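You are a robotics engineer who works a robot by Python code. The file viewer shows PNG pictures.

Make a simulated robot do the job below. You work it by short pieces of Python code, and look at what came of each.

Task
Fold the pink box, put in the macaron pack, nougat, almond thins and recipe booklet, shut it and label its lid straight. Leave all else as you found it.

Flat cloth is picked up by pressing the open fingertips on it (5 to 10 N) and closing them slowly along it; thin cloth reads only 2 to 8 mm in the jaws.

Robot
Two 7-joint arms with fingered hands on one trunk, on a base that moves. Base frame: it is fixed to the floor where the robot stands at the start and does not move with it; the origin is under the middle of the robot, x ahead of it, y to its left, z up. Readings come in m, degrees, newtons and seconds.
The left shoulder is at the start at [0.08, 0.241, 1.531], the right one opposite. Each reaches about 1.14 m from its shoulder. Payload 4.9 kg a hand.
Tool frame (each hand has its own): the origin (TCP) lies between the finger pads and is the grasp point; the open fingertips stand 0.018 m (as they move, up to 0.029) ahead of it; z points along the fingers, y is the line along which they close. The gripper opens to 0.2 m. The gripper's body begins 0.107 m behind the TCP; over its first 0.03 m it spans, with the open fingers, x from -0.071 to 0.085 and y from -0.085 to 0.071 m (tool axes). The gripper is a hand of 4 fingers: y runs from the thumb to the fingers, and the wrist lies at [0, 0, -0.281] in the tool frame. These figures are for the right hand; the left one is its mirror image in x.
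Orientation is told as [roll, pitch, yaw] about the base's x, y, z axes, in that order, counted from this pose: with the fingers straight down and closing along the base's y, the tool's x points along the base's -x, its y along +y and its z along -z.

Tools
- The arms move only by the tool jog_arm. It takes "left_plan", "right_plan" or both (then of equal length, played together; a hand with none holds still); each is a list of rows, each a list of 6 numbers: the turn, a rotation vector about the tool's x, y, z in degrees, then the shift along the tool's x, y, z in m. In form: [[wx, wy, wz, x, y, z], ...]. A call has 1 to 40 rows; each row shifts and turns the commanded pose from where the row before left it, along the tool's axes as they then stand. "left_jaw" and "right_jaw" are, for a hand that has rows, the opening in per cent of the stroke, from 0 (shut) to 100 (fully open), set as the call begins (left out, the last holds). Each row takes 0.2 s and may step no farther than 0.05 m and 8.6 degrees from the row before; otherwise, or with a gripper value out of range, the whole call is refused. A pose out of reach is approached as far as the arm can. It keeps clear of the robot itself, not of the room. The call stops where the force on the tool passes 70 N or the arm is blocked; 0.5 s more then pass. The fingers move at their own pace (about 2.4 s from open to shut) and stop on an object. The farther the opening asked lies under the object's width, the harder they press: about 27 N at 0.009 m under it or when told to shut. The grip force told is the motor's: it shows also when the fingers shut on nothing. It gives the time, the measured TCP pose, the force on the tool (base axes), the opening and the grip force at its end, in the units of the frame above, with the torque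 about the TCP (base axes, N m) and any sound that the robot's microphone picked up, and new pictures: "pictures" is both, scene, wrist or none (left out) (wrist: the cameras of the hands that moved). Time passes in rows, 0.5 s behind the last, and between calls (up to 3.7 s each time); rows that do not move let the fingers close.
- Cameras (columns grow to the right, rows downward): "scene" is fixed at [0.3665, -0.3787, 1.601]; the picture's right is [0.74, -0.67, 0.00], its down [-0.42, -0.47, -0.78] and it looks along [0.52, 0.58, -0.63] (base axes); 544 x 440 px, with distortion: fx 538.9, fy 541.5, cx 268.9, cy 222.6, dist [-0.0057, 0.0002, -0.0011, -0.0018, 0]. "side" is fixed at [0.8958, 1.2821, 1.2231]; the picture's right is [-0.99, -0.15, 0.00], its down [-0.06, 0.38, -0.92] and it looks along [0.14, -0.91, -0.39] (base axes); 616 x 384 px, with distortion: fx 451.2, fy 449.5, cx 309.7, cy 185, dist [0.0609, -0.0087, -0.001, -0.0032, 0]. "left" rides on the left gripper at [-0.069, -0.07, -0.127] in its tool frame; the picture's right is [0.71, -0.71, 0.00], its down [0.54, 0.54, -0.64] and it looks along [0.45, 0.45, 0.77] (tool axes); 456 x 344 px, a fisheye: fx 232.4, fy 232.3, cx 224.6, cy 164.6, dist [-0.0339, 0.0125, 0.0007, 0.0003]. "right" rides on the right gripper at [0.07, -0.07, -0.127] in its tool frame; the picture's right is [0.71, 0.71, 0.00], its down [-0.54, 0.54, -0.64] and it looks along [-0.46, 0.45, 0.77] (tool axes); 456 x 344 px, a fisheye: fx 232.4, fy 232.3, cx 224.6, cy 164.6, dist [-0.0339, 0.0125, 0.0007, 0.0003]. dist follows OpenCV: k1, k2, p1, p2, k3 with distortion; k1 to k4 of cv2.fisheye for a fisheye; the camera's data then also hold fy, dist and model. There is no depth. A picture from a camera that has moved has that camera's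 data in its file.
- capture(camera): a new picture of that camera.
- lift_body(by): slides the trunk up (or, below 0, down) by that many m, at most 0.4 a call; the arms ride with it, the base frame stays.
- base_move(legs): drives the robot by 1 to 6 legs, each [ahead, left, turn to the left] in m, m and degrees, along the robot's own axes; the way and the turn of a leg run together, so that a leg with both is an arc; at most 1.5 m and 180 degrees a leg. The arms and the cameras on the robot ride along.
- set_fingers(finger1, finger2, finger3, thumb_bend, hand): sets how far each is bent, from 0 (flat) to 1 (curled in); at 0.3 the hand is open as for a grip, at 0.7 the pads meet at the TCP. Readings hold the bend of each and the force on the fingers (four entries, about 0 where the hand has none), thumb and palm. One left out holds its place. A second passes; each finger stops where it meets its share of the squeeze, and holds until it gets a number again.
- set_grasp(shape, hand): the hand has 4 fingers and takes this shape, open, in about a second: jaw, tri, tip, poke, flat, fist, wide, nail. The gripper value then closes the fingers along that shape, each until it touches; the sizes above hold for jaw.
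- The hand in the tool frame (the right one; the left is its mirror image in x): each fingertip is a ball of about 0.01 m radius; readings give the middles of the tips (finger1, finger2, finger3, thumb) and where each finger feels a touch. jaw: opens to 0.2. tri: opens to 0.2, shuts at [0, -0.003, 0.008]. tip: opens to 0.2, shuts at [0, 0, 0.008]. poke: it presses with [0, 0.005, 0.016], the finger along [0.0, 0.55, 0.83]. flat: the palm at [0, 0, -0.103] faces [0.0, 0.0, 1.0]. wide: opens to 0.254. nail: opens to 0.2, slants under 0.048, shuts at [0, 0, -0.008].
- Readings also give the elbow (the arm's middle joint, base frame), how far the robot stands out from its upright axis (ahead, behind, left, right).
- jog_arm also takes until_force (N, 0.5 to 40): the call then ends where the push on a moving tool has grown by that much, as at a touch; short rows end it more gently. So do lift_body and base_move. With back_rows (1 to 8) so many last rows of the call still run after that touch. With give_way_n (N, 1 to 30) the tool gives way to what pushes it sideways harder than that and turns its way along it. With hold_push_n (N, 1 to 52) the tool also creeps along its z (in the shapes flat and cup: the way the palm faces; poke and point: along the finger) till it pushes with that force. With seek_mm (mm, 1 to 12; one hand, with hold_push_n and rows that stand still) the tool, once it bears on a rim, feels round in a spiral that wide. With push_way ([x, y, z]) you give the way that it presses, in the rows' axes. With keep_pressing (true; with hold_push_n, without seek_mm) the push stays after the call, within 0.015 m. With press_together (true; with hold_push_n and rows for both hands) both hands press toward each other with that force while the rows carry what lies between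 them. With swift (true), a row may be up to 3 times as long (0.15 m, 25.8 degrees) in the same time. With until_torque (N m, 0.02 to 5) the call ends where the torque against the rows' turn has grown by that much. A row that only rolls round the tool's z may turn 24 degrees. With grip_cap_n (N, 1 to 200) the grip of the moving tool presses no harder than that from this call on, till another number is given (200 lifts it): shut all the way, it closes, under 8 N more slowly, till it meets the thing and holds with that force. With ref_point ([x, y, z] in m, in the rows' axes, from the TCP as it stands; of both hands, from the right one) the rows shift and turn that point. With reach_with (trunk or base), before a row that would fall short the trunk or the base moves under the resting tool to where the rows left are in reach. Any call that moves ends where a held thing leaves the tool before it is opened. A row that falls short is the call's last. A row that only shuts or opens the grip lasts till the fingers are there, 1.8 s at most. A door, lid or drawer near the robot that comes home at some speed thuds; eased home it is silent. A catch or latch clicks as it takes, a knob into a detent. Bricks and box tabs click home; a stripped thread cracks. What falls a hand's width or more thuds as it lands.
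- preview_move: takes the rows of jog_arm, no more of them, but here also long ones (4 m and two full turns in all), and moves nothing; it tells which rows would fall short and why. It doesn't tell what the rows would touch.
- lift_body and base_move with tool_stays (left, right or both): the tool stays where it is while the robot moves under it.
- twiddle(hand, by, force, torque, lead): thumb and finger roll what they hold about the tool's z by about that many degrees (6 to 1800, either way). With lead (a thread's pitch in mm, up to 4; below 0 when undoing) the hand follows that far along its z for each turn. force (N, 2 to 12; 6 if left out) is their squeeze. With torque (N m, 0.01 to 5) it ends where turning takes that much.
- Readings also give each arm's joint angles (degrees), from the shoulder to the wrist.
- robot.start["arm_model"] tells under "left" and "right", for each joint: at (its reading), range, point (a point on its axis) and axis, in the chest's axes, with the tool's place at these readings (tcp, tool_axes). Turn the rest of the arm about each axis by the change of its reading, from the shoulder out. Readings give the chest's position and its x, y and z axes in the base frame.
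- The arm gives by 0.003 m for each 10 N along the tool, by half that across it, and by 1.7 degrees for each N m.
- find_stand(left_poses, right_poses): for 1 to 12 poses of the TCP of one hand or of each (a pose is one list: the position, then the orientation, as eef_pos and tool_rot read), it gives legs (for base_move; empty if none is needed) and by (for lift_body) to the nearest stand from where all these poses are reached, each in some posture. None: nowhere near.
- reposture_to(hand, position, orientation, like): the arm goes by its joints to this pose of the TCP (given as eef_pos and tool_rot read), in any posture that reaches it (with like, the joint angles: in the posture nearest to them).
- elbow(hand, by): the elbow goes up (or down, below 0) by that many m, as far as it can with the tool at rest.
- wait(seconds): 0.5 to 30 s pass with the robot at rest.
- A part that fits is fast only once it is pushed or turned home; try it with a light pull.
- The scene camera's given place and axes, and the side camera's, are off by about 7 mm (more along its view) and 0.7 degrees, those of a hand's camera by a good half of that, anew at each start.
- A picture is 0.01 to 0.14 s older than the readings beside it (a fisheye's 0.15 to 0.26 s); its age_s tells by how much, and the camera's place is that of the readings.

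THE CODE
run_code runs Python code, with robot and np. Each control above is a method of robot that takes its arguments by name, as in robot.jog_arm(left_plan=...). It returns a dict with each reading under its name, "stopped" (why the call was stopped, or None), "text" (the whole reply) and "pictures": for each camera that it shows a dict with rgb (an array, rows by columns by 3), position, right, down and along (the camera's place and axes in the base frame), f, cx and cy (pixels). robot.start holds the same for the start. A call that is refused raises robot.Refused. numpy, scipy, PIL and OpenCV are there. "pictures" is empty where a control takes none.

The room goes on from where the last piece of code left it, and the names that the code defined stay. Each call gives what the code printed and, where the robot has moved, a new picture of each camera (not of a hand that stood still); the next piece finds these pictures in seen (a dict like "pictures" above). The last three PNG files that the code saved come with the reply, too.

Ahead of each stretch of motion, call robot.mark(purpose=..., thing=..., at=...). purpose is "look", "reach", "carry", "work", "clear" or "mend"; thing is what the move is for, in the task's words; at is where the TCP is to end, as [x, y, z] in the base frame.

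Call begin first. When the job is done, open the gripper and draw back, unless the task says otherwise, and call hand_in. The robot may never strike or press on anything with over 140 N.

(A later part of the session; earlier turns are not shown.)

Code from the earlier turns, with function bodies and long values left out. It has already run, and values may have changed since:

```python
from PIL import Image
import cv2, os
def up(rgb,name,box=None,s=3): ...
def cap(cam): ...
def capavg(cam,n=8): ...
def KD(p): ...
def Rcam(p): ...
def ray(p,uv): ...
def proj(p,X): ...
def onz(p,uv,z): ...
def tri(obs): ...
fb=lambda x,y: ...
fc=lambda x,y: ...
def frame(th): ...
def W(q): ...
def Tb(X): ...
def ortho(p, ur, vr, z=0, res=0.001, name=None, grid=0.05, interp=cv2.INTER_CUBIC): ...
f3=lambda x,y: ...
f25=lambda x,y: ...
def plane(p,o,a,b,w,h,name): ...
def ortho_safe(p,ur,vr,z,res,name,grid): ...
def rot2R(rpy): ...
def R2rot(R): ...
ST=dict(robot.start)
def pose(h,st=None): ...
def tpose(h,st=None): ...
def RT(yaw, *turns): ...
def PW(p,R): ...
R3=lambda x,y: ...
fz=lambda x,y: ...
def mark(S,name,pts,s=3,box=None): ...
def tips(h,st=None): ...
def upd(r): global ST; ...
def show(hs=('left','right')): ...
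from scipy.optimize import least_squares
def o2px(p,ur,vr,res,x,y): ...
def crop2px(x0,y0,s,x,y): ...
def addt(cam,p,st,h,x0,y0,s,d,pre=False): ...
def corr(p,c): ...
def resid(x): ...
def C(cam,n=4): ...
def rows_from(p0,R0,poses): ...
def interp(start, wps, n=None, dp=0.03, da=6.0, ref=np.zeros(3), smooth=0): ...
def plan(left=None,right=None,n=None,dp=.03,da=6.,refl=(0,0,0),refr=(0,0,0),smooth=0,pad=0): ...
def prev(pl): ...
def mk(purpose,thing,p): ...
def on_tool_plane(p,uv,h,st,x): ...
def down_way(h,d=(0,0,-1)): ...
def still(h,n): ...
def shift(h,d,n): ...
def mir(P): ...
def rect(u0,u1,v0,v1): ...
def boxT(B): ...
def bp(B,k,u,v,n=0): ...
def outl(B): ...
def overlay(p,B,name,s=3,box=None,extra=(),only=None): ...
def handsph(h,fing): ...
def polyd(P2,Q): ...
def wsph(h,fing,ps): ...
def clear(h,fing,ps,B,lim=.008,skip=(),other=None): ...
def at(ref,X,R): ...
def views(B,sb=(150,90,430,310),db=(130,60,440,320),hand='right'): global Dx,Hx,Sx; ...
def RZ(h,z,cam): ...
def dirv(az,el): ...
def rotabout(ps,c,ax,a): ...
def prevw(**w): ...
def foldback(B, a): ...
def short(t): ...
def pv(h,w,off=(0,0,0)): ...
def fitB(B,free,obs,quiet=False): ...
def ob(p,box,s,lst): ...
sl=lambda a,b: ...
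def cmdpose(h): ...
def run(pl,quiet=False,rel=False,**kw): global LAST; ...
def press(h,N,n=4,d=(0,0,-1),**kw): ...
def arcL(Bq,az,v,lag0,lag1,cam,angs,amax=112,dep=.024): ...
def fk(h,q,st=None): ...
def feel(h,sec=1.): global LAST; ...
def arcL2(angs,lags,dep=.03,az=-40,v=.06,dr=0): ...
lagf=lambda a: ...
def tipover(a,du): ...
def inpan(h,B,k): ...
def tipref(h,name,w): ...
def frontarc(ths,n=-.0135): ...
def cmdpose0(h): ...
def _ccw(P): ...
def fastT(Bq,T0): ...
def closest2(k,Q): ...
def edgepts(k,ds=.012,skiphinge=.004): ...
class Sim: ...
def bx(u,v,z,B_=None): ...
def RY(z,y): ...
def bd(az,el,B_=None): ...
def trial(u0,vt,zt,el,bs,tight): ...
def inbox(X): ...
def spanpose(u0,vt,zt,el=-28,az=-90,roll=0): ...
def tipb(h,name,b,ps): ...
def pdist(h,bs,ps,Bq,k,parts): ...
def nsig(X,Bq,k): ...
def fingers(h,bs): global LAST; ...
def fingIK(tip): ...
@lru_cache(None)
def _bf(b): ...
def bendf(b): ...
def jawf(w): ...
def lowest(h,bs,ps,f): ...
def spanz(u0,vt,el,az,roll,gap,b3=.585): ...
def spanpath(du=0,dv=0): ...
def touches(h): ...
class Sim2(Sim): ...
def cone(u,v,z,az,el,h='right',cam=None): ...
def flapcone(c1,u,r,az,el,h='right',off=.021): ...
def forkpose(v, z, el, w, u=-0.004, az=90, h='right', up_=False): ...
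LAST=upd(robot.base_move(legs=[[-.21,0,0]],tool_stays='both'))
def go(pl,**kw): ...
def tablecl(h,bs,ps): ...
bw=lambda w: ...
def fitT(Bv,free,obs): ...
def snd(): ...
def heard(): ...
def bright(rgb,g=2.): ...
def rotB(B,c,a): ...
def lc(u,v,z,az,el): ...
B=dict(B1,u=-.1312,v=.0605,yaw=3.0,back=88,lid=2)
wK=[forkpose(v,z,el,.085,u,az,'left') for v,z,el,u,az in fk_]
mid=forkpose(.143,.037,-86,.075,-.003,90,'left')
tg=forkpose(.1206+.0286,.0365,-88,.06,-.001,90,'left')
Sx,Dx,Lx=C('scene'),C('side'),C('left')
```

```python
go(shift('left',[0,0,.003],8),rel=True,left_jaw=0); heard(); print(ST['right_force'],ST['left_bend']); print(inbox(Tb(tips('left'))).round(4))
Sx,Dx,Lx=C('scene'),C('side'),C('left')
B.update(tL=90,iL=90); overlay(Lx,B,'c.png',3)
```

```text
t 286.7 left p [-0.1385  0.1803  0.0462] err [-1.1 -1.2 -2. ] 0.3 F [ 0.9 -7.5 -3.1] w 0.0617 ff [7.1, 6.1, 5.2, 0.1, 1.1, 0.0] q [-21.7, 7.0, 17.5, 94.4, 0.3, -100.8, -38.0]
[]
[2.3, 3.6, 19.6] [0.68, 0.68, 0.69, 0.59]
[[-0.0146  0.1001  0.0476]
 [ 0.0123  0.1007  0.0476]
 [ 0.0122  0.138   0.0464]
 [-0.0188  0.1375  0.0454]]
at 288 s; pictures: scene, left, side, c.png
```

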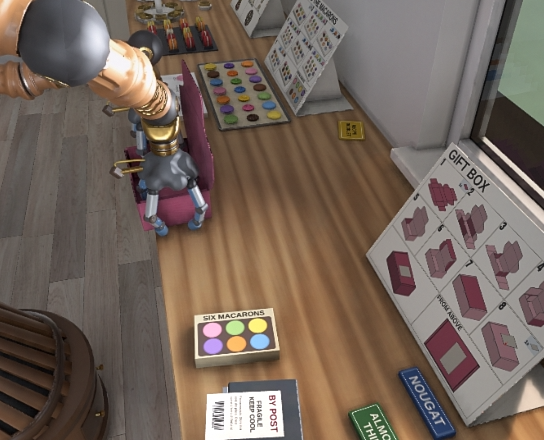

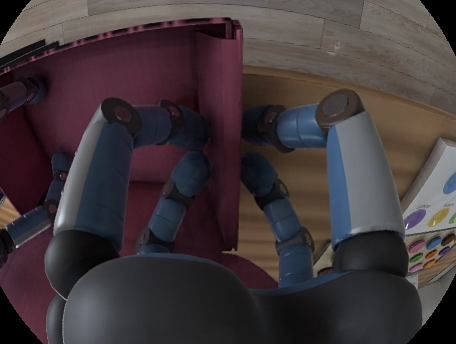

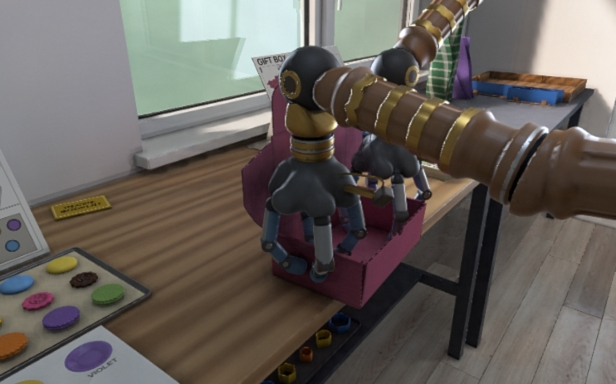

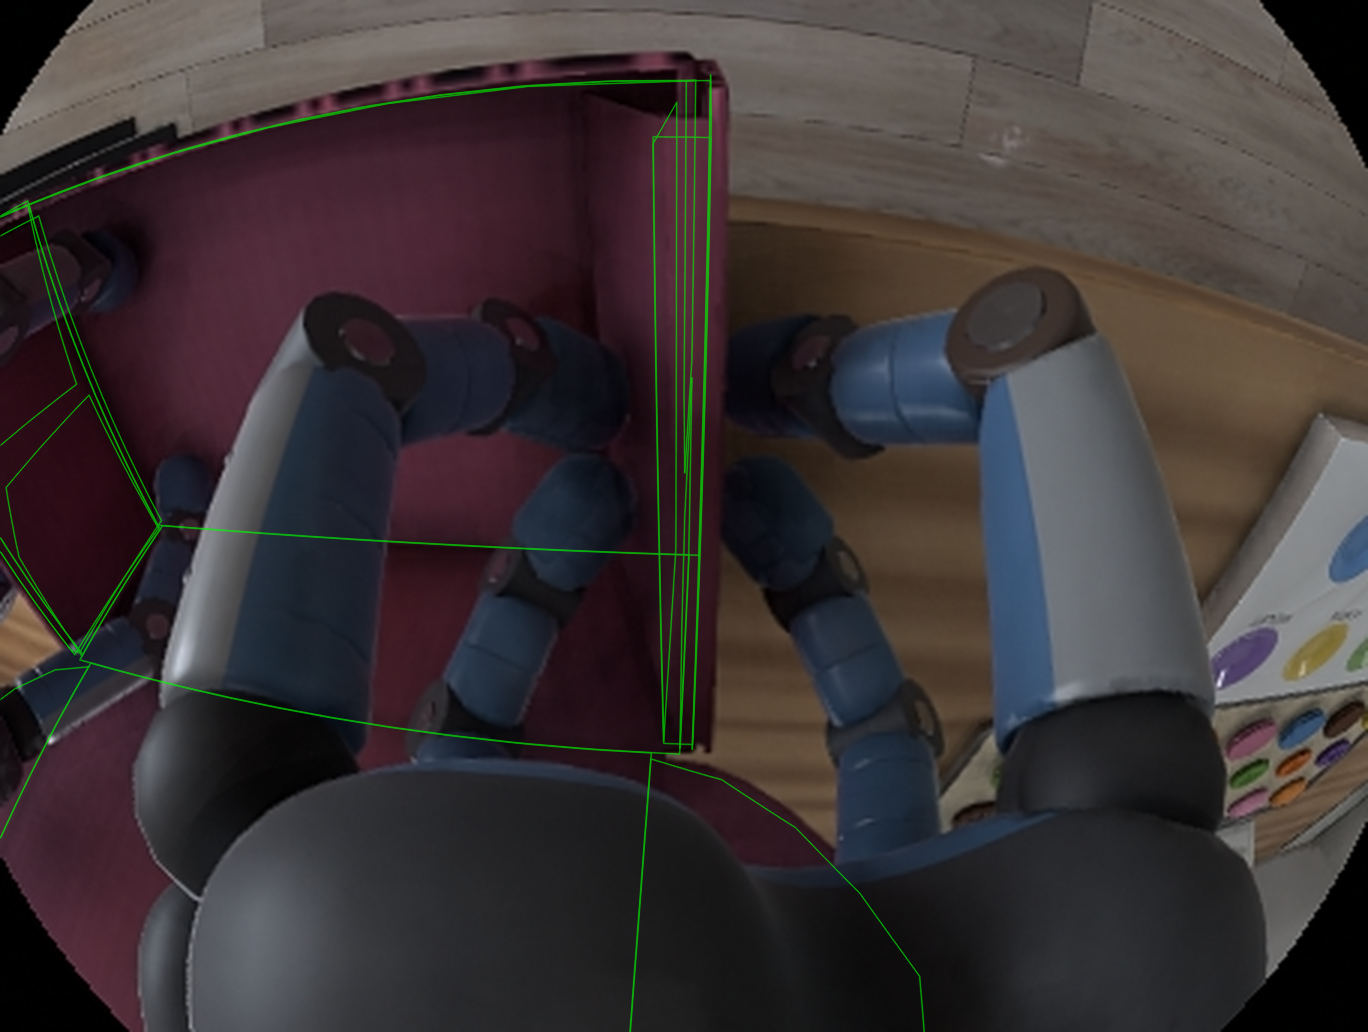

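```python
go(shift('left',[0,-.0015,.001],5),rel=True,left_jaw=0); heard(); print(ST['right_force'],ST['left_bend'],ST['left_grip_force'] if 'left_grip_force' in ST else ''); print(inbox(Tb(tips('left'))).round(4))
Sx,Dx,Lx=C('scene'),C('side'),C('left')
overlay(Lx,B,'c.png',3); print(LAST['text'])
```

```text
t 291.6 left p [-0.1387  0.1784  0.047 ] err [-0.2 -0.4 -0.2] 0.2 F [ 0.  -4.2 -4.2] w 0.061 ff [6.1, 5.2, 5.6, 0.0, 1.9, 0.0] q [-21.8, 7.0, 17.5, 94.5, 0.3, -101.1, -37.9]
[]
[-0.5, 1.4, 18.1] [0.69, 0.69, 0.69, 0.59] 
[[-0.014   0.0996  0.0492]
 [ 0.0116  0.1     0.0494]
 [ 0.0117  0.1369  0.0464]
 [-0.0197  0.1366  0.0464]]
t: 291.6
left_eef_pos: [0.9674, 0.697, 0.847]
left_tool_rot: [1.6, -1.8, -160.9]
left_force: [-2.0, -3.7, -4.2]
left_torque: [-0.11, 0.11, 0.04]
left_grip_width: 0.061
left_finger_force: 27.5
left_shape: jaw
left_bend: [0.69, 0.69, 0.69, 0.59]
left_finger forces: [6.1, 5.2, 5.6, 0.0, 1.9, 0.0]
left_fingertips: [[-0.0221, 0.0042, -0.0014], [-0.0037, 0.022, -0.0017], [0.0225, -0.0041, -0.0002], [0.0, -0.0261, -0.0001]]
left_touch: [[-0.0166, -0.0013, 0.0088], [0.0012, 0.0172, 0.0091], [0.0172, 0.002, 0.0003], [-0.0061, -0.0194, -0.0002]]
left_joint angles: [-21.8, 7.0, 17.5, 94.5, 0.3, -101.1, -37.9]
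left_elbow: [0.6236, 0.9331, 1.0907]
right_eef_pos: [0.8627, 0.4885, 0.8225]
right_tool_rot: [-0.6, -0.7, -71.1]
right_force: [-0.5, 1.4, 18.1]
right_still pressing with: 18
right_torque: [0.71, -0.28, -0.08]
right_grip_width: 0.0826
right_finger_force: 0.0
right_shape: jaw
right_bend: [0.51, 0.52, 0.55, 0.55]
right_finger forces: [9.0, 8.4, 0.1, 0.1, 0.1, 0.0]
right_fingertips: [[0.0561, 0.0002, 0.008], [-0.0004, 0.056, 0.0079], [-0.047, 0.0005, 0.0081], [-0.0001, -0.0464, 0.0073]]
right_touch: [[0.0559, 0.0024, 0.0188], [0.0039, 0.0545, 0.0196], -, -]
right_joint angles: [21.6, 70.8, -126.5, 85.3, 69.0, -54.9, 29.8]
right_elbow: [0.6164, 0.2784, 1.3593]
left joints allow a turn about the tool's z of: [130.0, -210.0]
trunk travel left (down, up): [-0.547, 0.293]
robot x, y, heading: [0.3678, 0.8222, -28.4]
stands out: [0.671, 0.3, 0.342, 0.453]
chest position: [0.3738, 0.8209, 1.5296]
chest axes: [[0.8786, -0.4775, -0.0032], [0.4775, 0.8786, 0.0004], [0.0026, -0.0018, 1.0]]
at 293 s; pictures: scene, side, c.png
```

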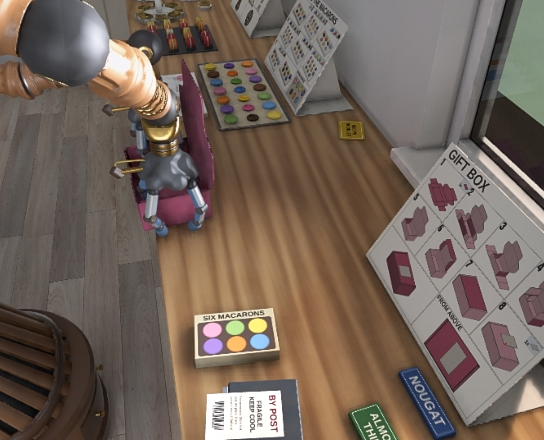

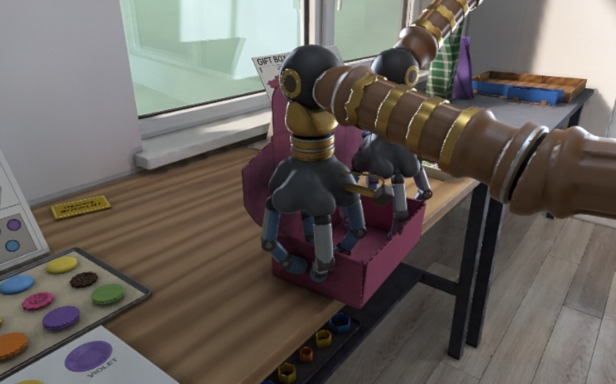

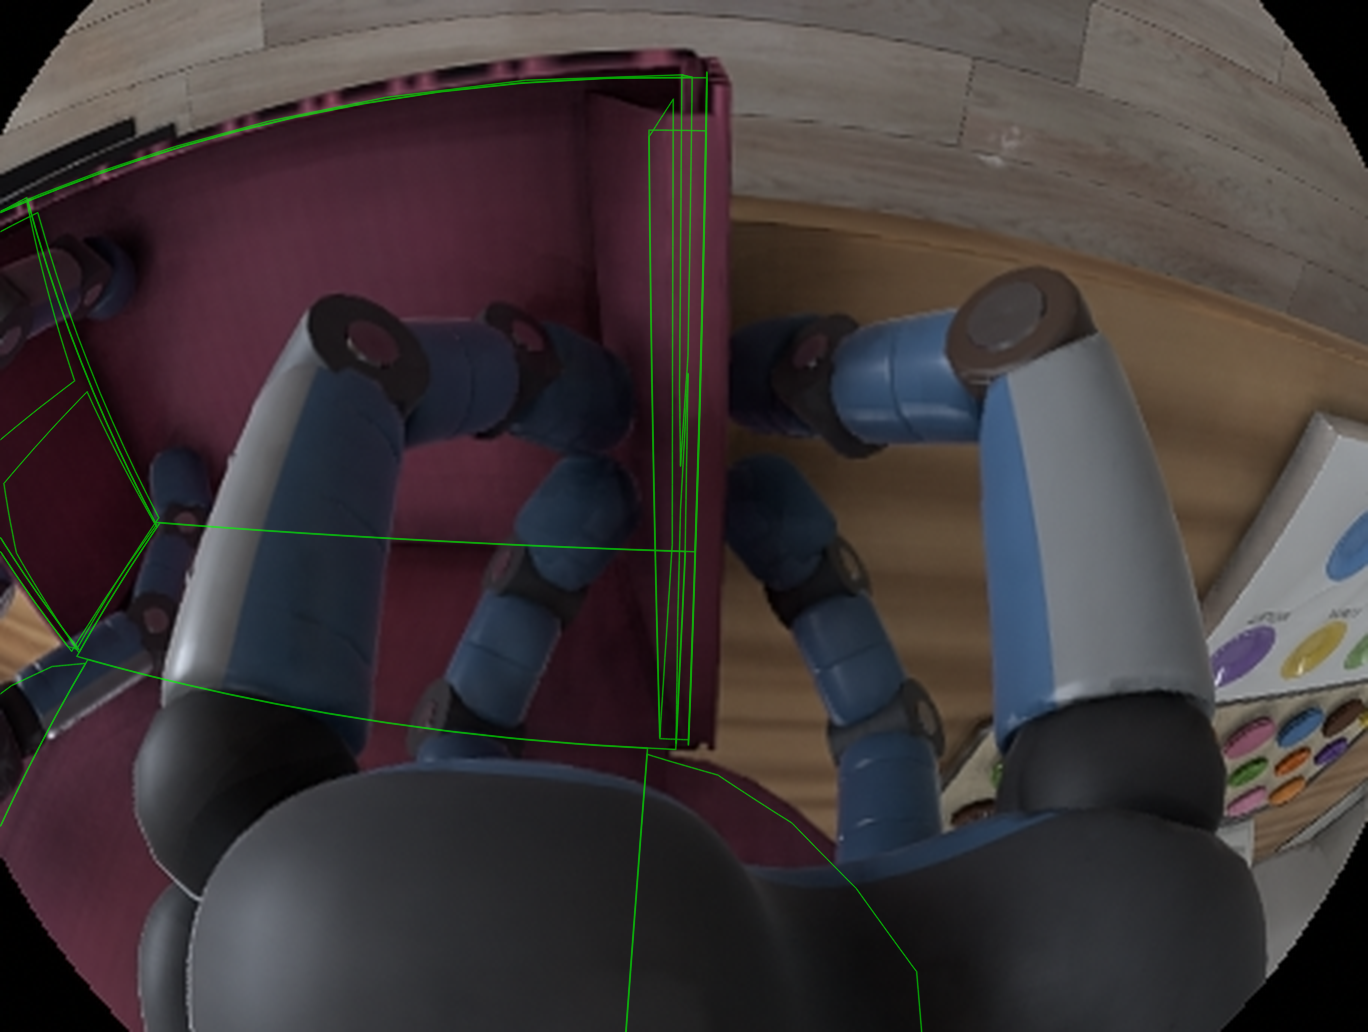

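```python
tg=forkpose(.1206+.0322,.0185,-88,.07,-.001,90,'left')
mk('work','pink box',tg[0])
p0=cmdpose('left'); hold=tpose('left')
go({'left':[hold,hold]+interp(hold,[tg],n=5)},left_jaw=35); heard(); print(ST['right_force'],ST['left_bend']); print(inbox(Tb(tips('left'))).round(4))
Lx=C('left'); overlay(Lx,B,'c.png',3)
```

```text
t 294.9 left p [-0.1382  0.1829  0.0276] err [ 0.4  1.6 -0. ] 0.2 F [ 0.5 -0.7  0.1] w 0.0686 ff [1.4, 0.2, 0.0, 0.1, 0.0, 0.0] q [-21.6, 6.8, 17.3, 92.2, -0.3, -98.4, -38.1]
[]
[0.2, -1.1, 18.8] [0.56, 0.56, 0.56, 0.56]
[[-0.0315  0.0905  0.0203]
 [ 0.0308  0.0908  0.0205]
 [ 0.0309  0.1543  0.0182]
 [-0.0332  0.1543  0.0191]]
at 295 s; pictures: scene, left, side, c.png
```

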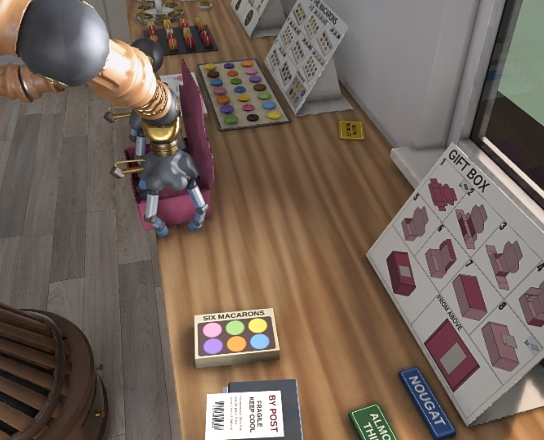

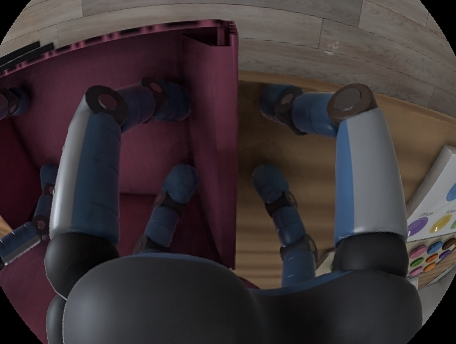

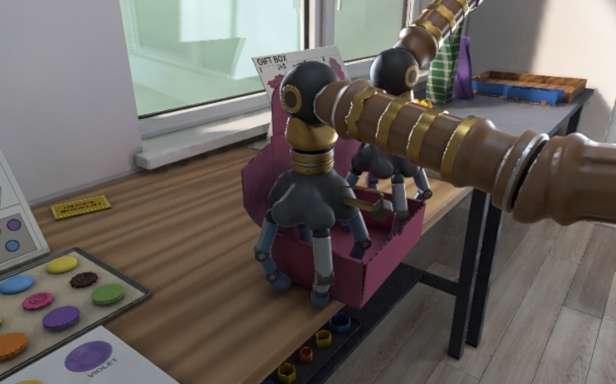

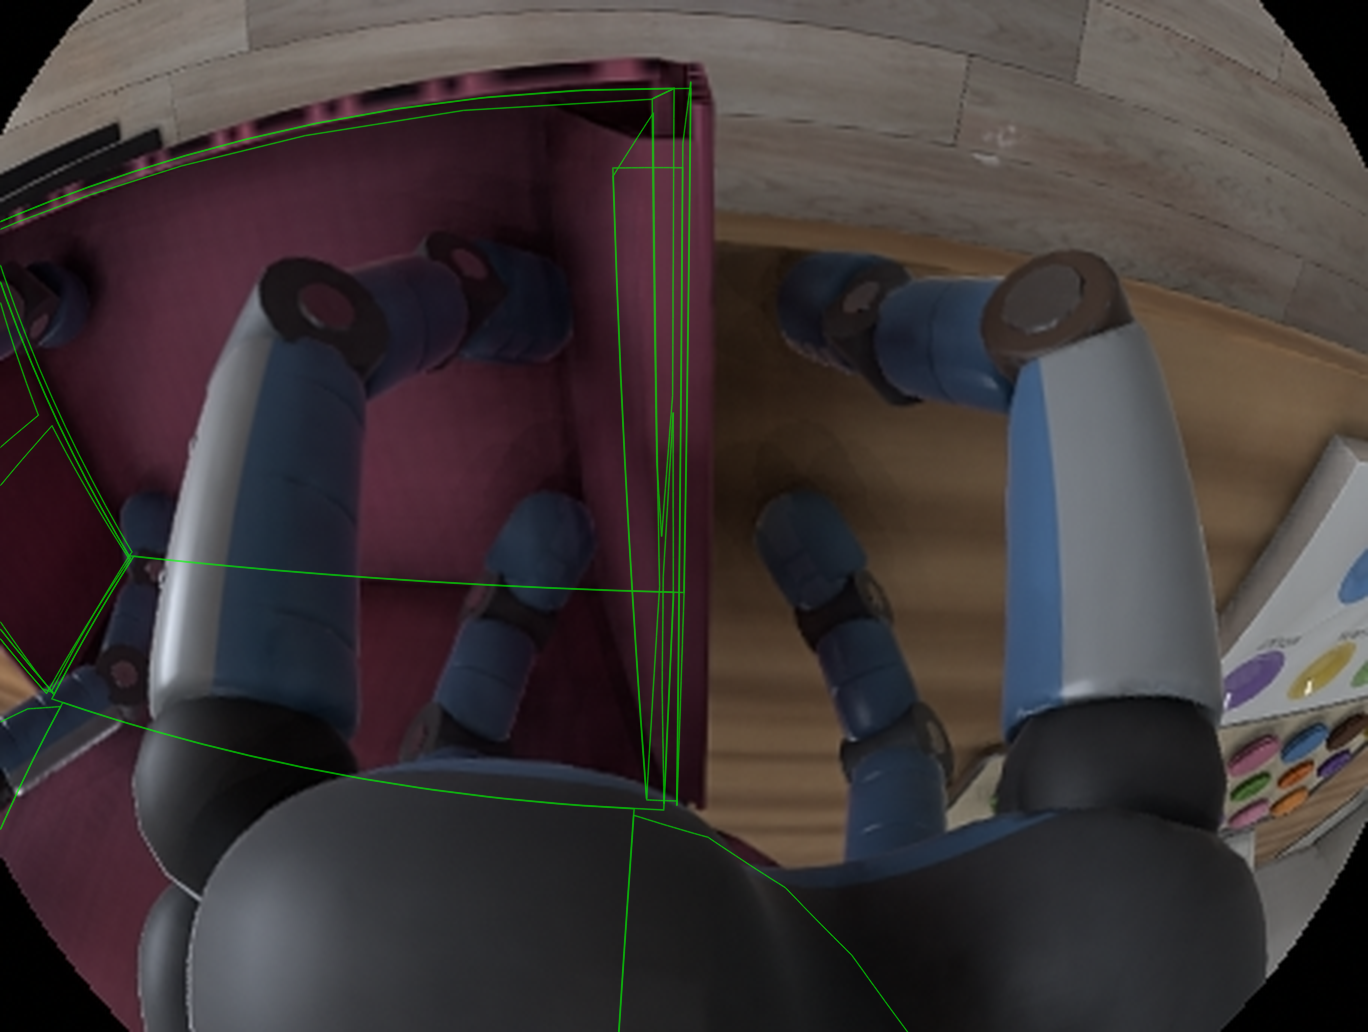

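```python
go(shift('left',[0,0,.002],9),rel=True,left_jaw=0); heard(); print(ST['right_force'],ST['left_bend']); print(inbox(Tb(tips('left'))).round(4))
Lx=C('left'); overlay(Lx,B,'c.png',3)
```

```text
t 301.5 left p [-0.1389  0.1881  0.0267] err [-0.7  5.2 -2.9] 0.8 F [0.3 9.5 0. ] w 0.0297 ff [8.6, 14.7, 26.6, 0.0, 27.0, 0.0] q [-21.5, 6.4, 17.3, 92.5, -0.6, -98.0, -37.9]
[]
[-3.4, -4.7, 18.9] [0.69, 0.69, 0.71, 0.67]
[[-0.0149  0.1113  0.0267]
 [ 0.0121  0.1123  0.026 ]
 [ 0.0047  0.1357  0.0234]
 [-0.0081  0.135   0.024 ]]
at 302 s; pictures: scene, left, side, c.png
```

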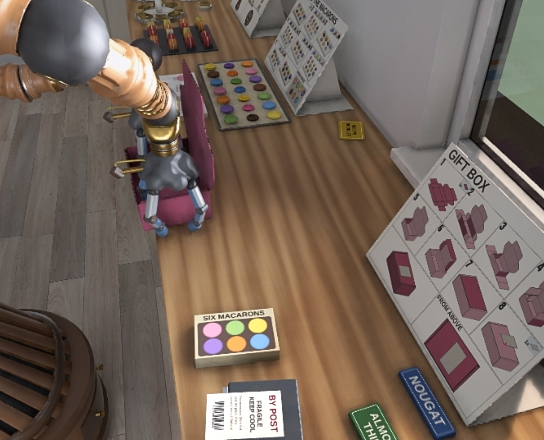

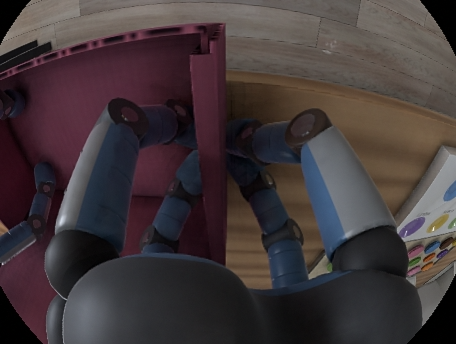

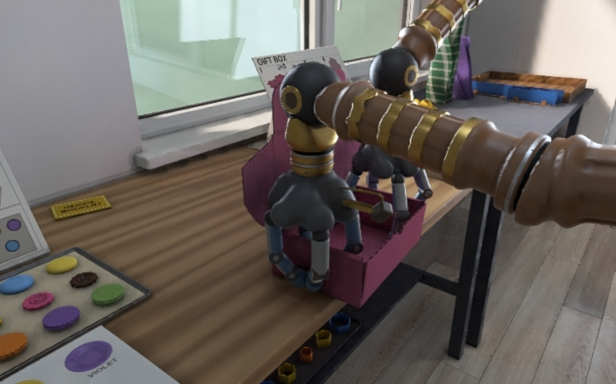

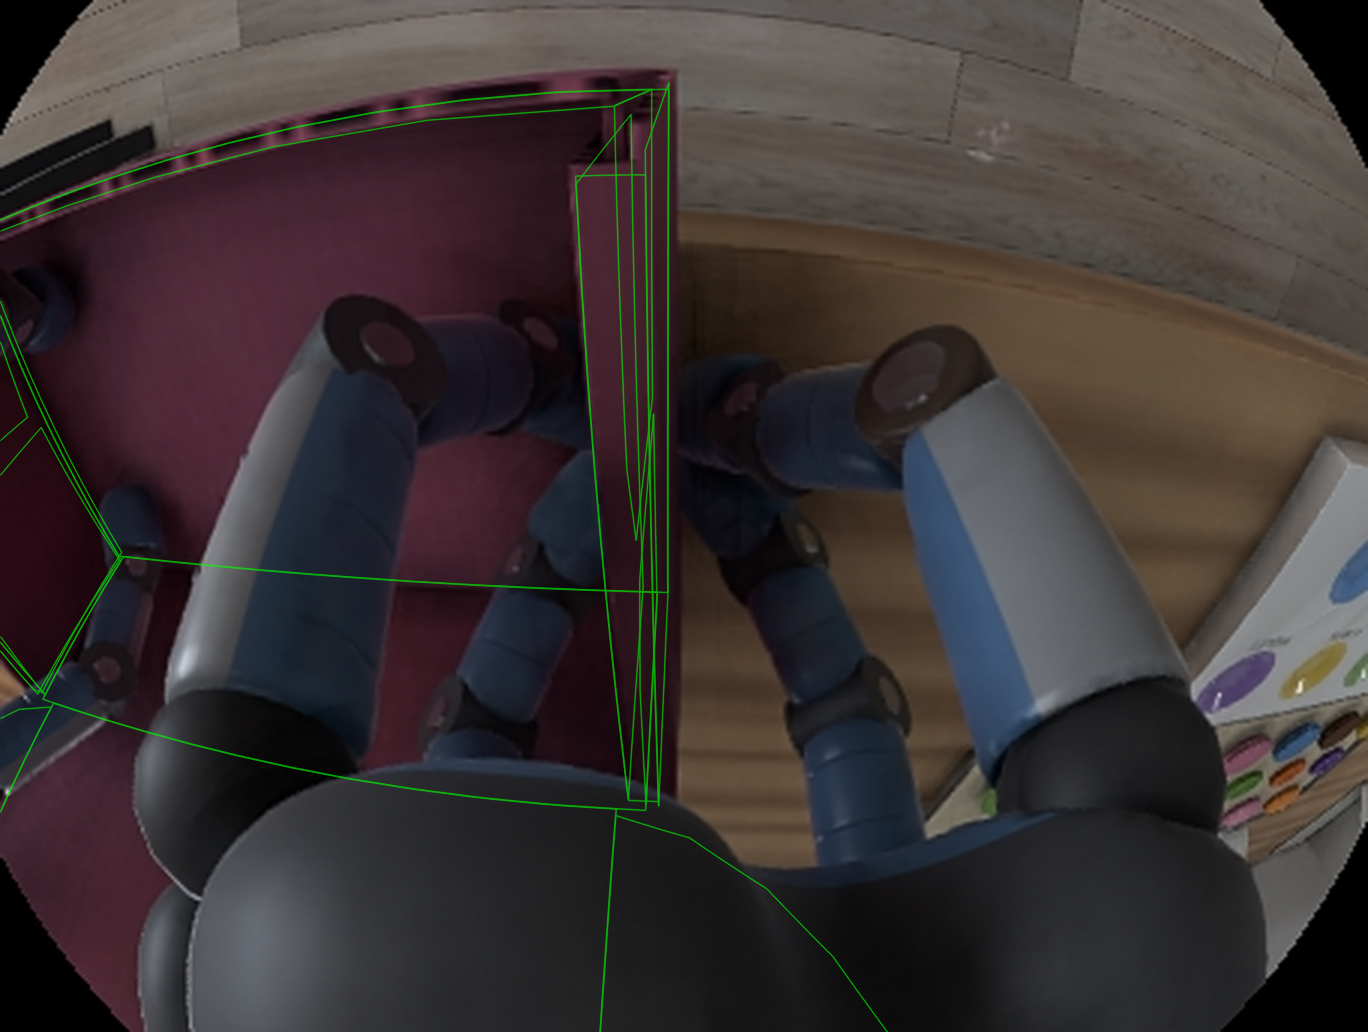

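```python
run(shift('left',[0,.003,0],8),rel=True,hold_push_n=32,push_way=down_way('left')); heard(); print(ST['right_force'],ST['left_bend']); print(inbox(Tb(tips('left'))).round(4))
Lx=C('left'); overlay(Lx,B,'c.png',3)
```

```text
>> ['heard: click, click']
t 305.9 left p [-0.136   0.188   0.0174] err [ 2.9 -3.1 -9.3] 0.6 F [-3.5  6.8 28.7] w 0.0312 ff [10.2, 12.2, 0.0, 0.1, 0.0, 0.0] q [-21.1, 6.7, 17.3, 90.7, -0.6, -96.1, -38.2]
['heard: click, click']
[-1.4, -2.2, 17.9] [0.7, 0.71, 0.72, 0.67]
[[-0.0092  0.1103  0.0203]
 [ 0.01    0.1101  0.0199]
 [ 0.0072  0.1344  0.0153]
 [-0.0052  0.1347  0.0146]]
at 306 s; pictures: scene, left, side, c.png
```

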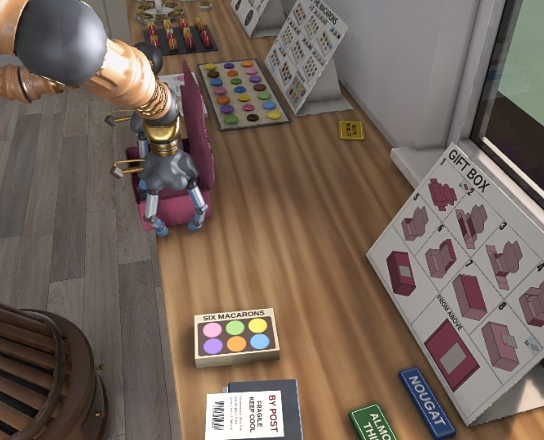

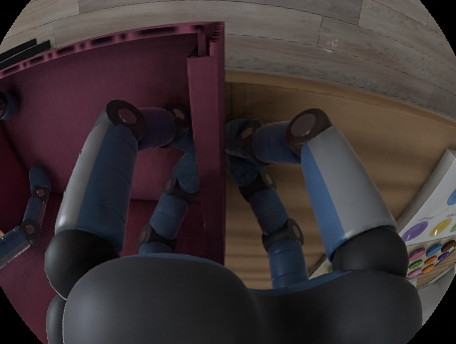

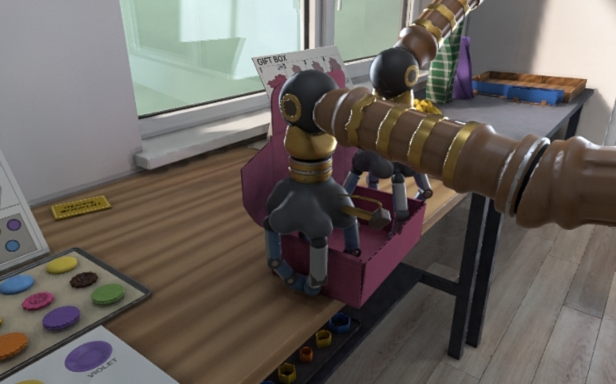

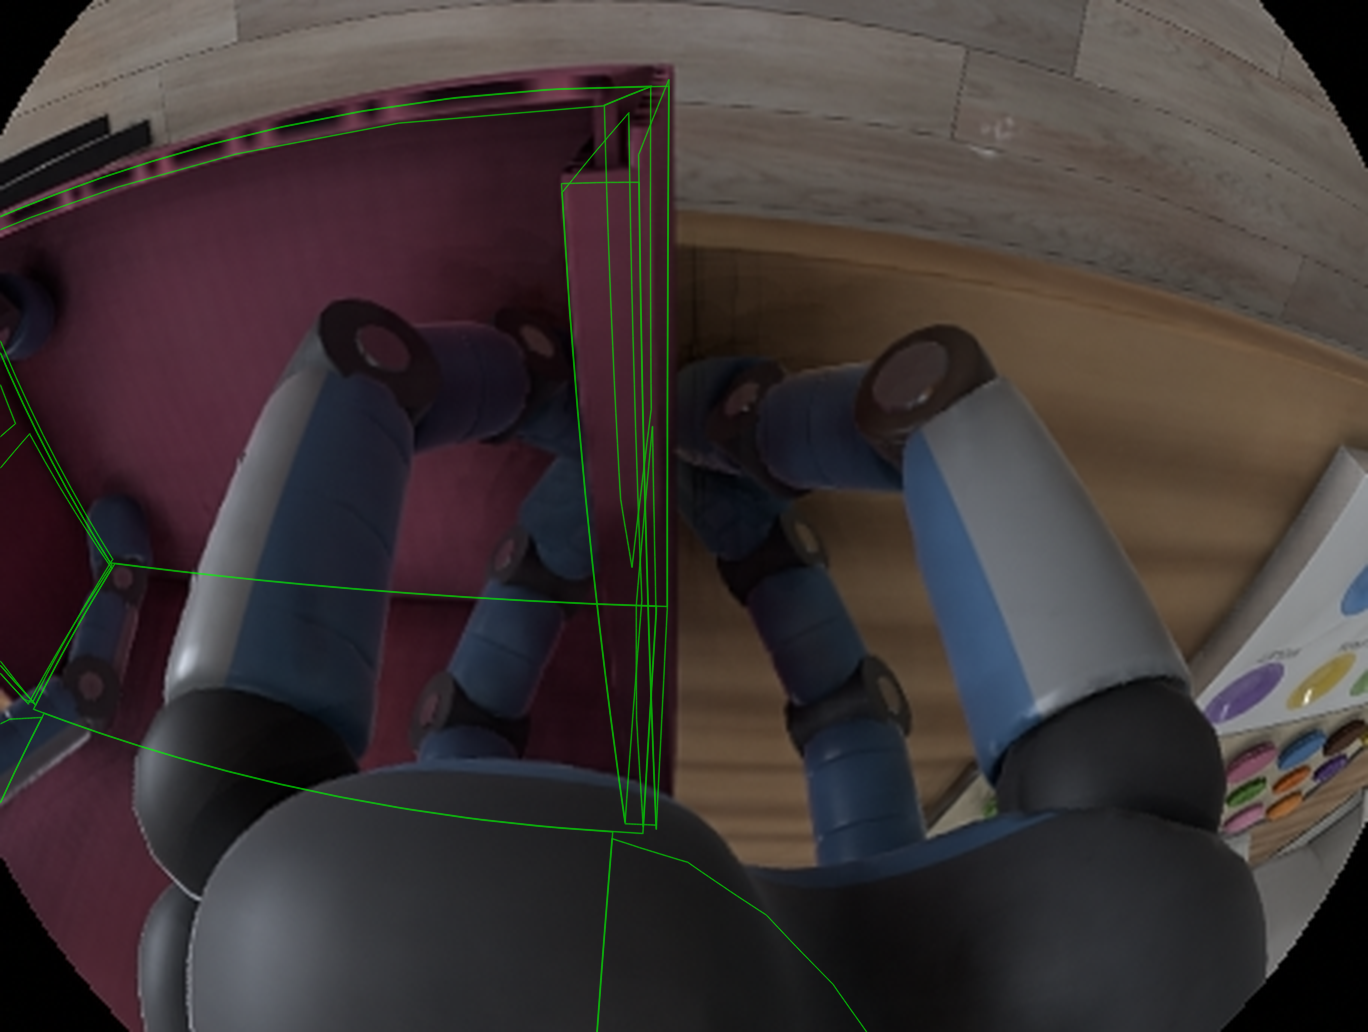

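```python
Sx,Dx=C('scene'),C('side')
up(Sx['rgb'],'a.png',(180,295,320,440),8); up(Sx['rgb'],'b.png',(335,355,475,440),9)
a=np.array(Image.fromarray(Sx['rgb']).crop((325,105,380,155)).resize((660,600),Image.LANCZOS)); b=np.array(Image.fromarray(Dx['rgb']).crop((40,180,125,230)).resize((1020,600),Image.LANCZOS))
Image.fromarray(np.hstack([a,b])).save('c.png')
for b_ in (.2,.3,.35,.4,.45,.5,.6,.7,.8,.9,1.): print(b_,np.round(bendf(b_),4).tolist())
```

```text
0.2 [[0.058, -0.105], [0.0994, -0.0609], [0.1168, -0.0248], [0.1248, -0.0011]]
0.3 [[0.058, -0.105], [0.0918, -0.0548], [0.1046, -0.0169], [0.11, 0.0075]]
0.35 [[0.058, -0.105], [0.0949, -0.057], [0.0999, -0.0173], [0.0976, 0.0076]]
0.4 [[0.058, -0.105], [0.0938, -0.0562], [0.0926, -0.0162], [0.0851, 0.0076]]
0.45 [[0.058, -0.105], [0.0906, -0.0541], [0.084, -0.0146], [0.0727, 0.0077]]
0.5 [[0.058, -0.105], [0.0857, -0.0512], [0.0744, -0.0129], [0.0602, 0.0077]]
0.6 [[0.058, -0.105], [0.0708, -0.0459], [0.0525, -0.0103], [0.0354, 0.0079]]
0.7 [[0.058, -0.105], [0.0471, -0.0455], [0.0265, -0.0112], [0.0105, 0.008]]
0.8 [[0.058, -0.105], [0.0268, -0.0532], [0.002, -0.0218], [-0.0145, -0.003]]
0.9 [[0.058, -0.105], [0.0268, -0.0532], [0.002, -0.0218], [-0.0145, -0.003]]
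1.0 [[0.058, -0.105], [0.0268, -0.0532], [0.002, -0.0218], [-0.0145, -0.003]]
at 309 s; pictures: a.png, b.png, c.png
```

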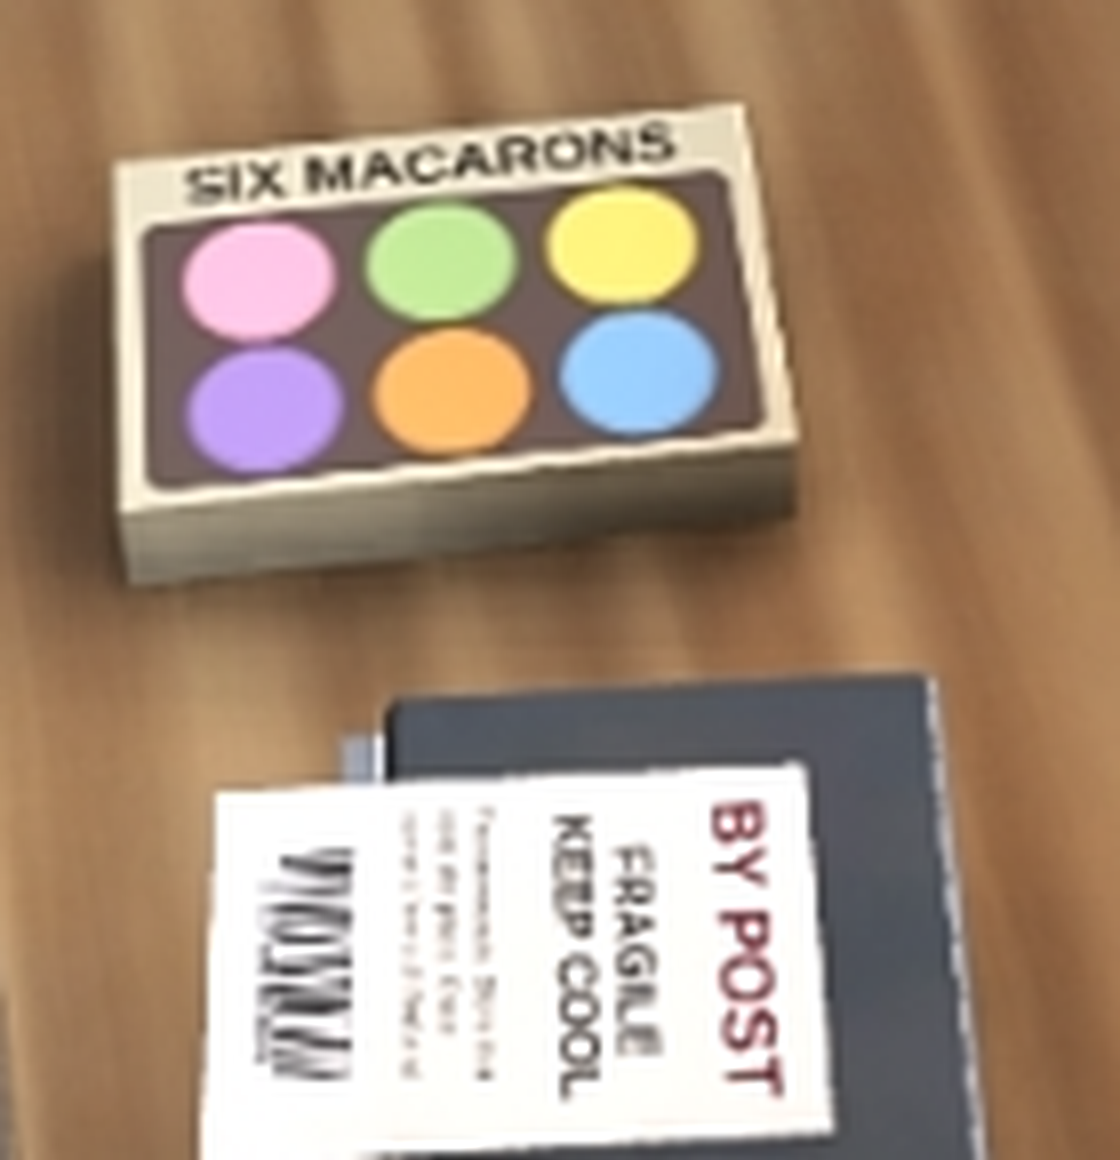

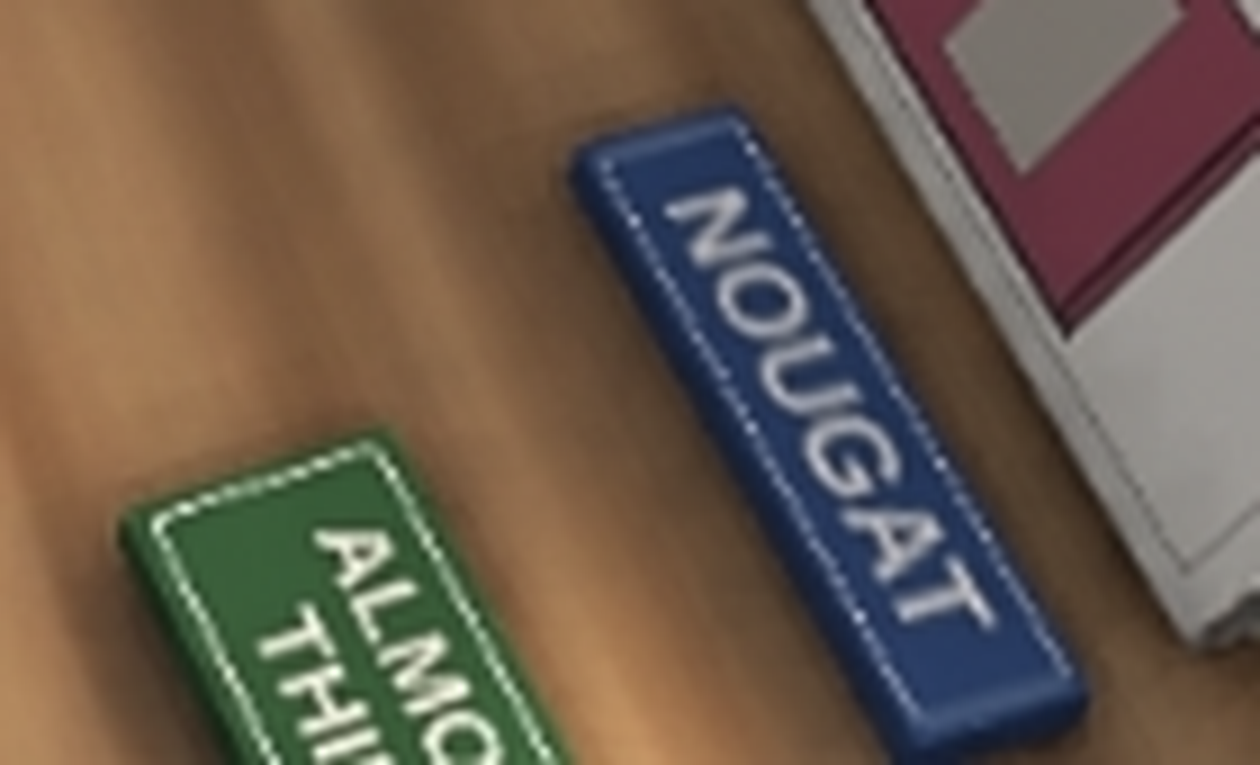

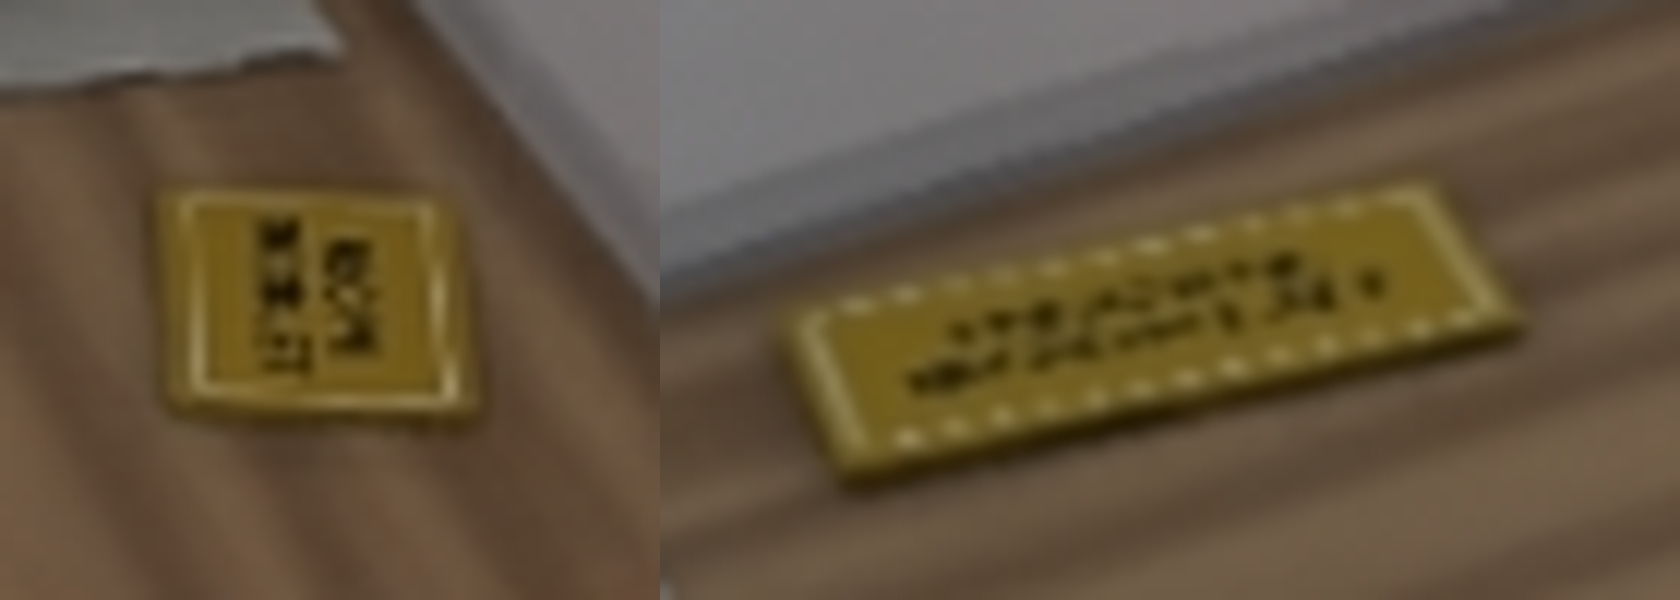

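```python
def cpt(O,sx,sy,t):
    a=np.radians(O['yaw']); x,y=sx*O['a']/2,sy*O['b']/2
    return np.array([O['u']+x*np.cos(a)-y*np.sin(a),O['v']+x*np.sin(a)+y*np.cos(a),O.get('z',0)+t*O['h']])
def fitO(O,free,obs):
    sc=lambda k:1 if k=='yaw' else 1000
    x0=np.array([O.get(k,0)*sc(k) for k in free],float); mkO=lambda x:dict(O,**{k:float(a)/sc(k) for k,a in zip(free,x)})
    s=least_squares(lambda x:np.concatenate([proj(p,W(cpt(mkO(x),*pt)))-uv for p,uv,pt in obs]+[1e-3*(x-x0)]),x0); d=mkO(s.x)
    print({k:round(v,4) for k,v in d.items()},np.hypot(*s.fun[:2*len(obs)].reshape(-1,2).T).round(1)); return d
def drawO(p,Os,name,s=3,box=None,extra=(),B_=None):
    if B_ is not None: overlay(p,B_,name,s,box); im=np.array(Image.open(name))
    else:
        im=Image.fromarray(p['rgb']); im=im.crop(box) if box else im; im=np.array(im.resize((int(im.width*s),int(im.height*s)),Image.LANCZOS))
    x0,y0=(box[0],box[1]) if box else (0,0); ov=im.copy(); cs=[(-1,-1),(1,-1),(1,1),(-1,1)]
    for O in Os:
        E=[(cpt(O,*cs[i],t),cpt(O,*cs[(i+1)%4],t)) for i in range(4) for t in (0,1)]+[(cpt(O,*c,0),cpt(O,*c,1)) for c in cs]
        for a,b in E:
            uv=(proj(p,W(np.linspace(a,b,10)))-[x0,y0]+.5)*s-.5; cv2.polylines(ov,[np.round(np.clip(uv,-3e4,3e4)*8).astype(np.int32)],False,(0,255,255),1,cv2.LINE_AA,3)
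    for X in extra:
        u,v=(proj(p,W(X))-[x0,y0]+.5)*s-.5; cv2.circle(ov,(int(u),int(v)),4,(255,0,0),-1)
    Image.fromarray(cv2.addWeighted(im,.3,ov,.7,0)).save(name)
MAC=fitO(dict(u=-.06,v=-.41,yaw=-8,a=.148,b=.1,h=.03),['u','v','yaw','a','b','h'],ob(Sx,(180,295),8,[((114,163),(-1,1,1)),((742,102),(1,1,1)),((799,440),(1,-1,1)),((119,513),(-1,-1,1)),((128,588),(-1,-1,0)),((792,516),(1,-1,0))]))
LAB=fitO(dict(u=-.08,v=-.62,yaw=-11,a=.115,b=.075,h=.075),['u','v','yaw','a','b'],ob(Sx,(180,295),8,[((217,793),(-1,1,1)),((804,765),(1,1,1)),((835,1132),(1,-1,1))]))
NOU=fitO(dict(u=.22,v=-.63,yaw=0,a=.037,b=.13,h=.016),['u','v','yaw','a','b'],ob(Sx,(335,355),9,[((580,145),(-1,1,1)),((742,100),(1,1,1)),((1092,690),(1,-1,1)),((912,742),(-1,-1,1)),((566,180),(-1,1,0))]))
ALM=fitO(dict(u=.13,v=-.68,yaw=0,a=.06,b=.11,h=.012),['u','v','yaw','a'],ob(Sx,(335,355),9,[((128,508),(-1,1,1)),((385,425),(1,1,1))]))
obs=ob(Sx,(325,105),12,[((157,187),(-1,1,1)),((458,195),(1,1,1)),((480,412),(1,-1,1)),((168,405),(-1,-1,1))])+ob(Dx,(40,180),12,[((782-660,312),(1,1,1)),((1435-660,177),(1,-1,1)),((1525-660,318),(-1,-1,1)),((842-660,470),(-1,1,1)),((846-660,490),(-1,1,0))])
BOO=fitO(dict(u=.425,v=.25,yaw=-18,a=.07,b=.105,h=.008),['u','v','yaw','a','b','h'],obs)
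im=ortho(Sx,(-.2,.56),(-.8,.55),0.0,.001,'a.png')
drawO(Sx,[NOU,ALM],'b.png',9,(335,355,475,440))
```

```text
{'u': -0.0576, 'v': -0.426, 'yaw': -6.8671, 'a': 0.1491, 'b': 0.0994, 'h': 0.0272} [0.2 0.2 0.3 0.2 0.3 0.5]
{'u': -0.0798, 'v': -0.6203, 'yaw': -10.7598, 'a': 0.1136, 'b': 0.0759, 'h': 0.075} [0.1 0.2 0.1]
{'u': 0.2229, 'v': -0.6317, 'yaw': 2.0067, 'a': 0.0348, 'b': 0.1282, 'h': 0.016} [0.6 0.4 0.1 0.1 1. ]
{'u': 0.1232, 'v': -0.6713, 'yaw': 4.7905, 'a': 0.0519, 'b': 0.11, 'h': 0.012} [0. 0.]
{'u': 0.4223, 'v': 0.249, 'yaw': -18.701, 'a': 0.0741, 'b': 0.1042, 'h': 0.0044} [0.5 0.3 0.1 0.5 0.1 0.1 0.3 0.1 0.4]
at 309 s; pictures: a.png, b.png
```

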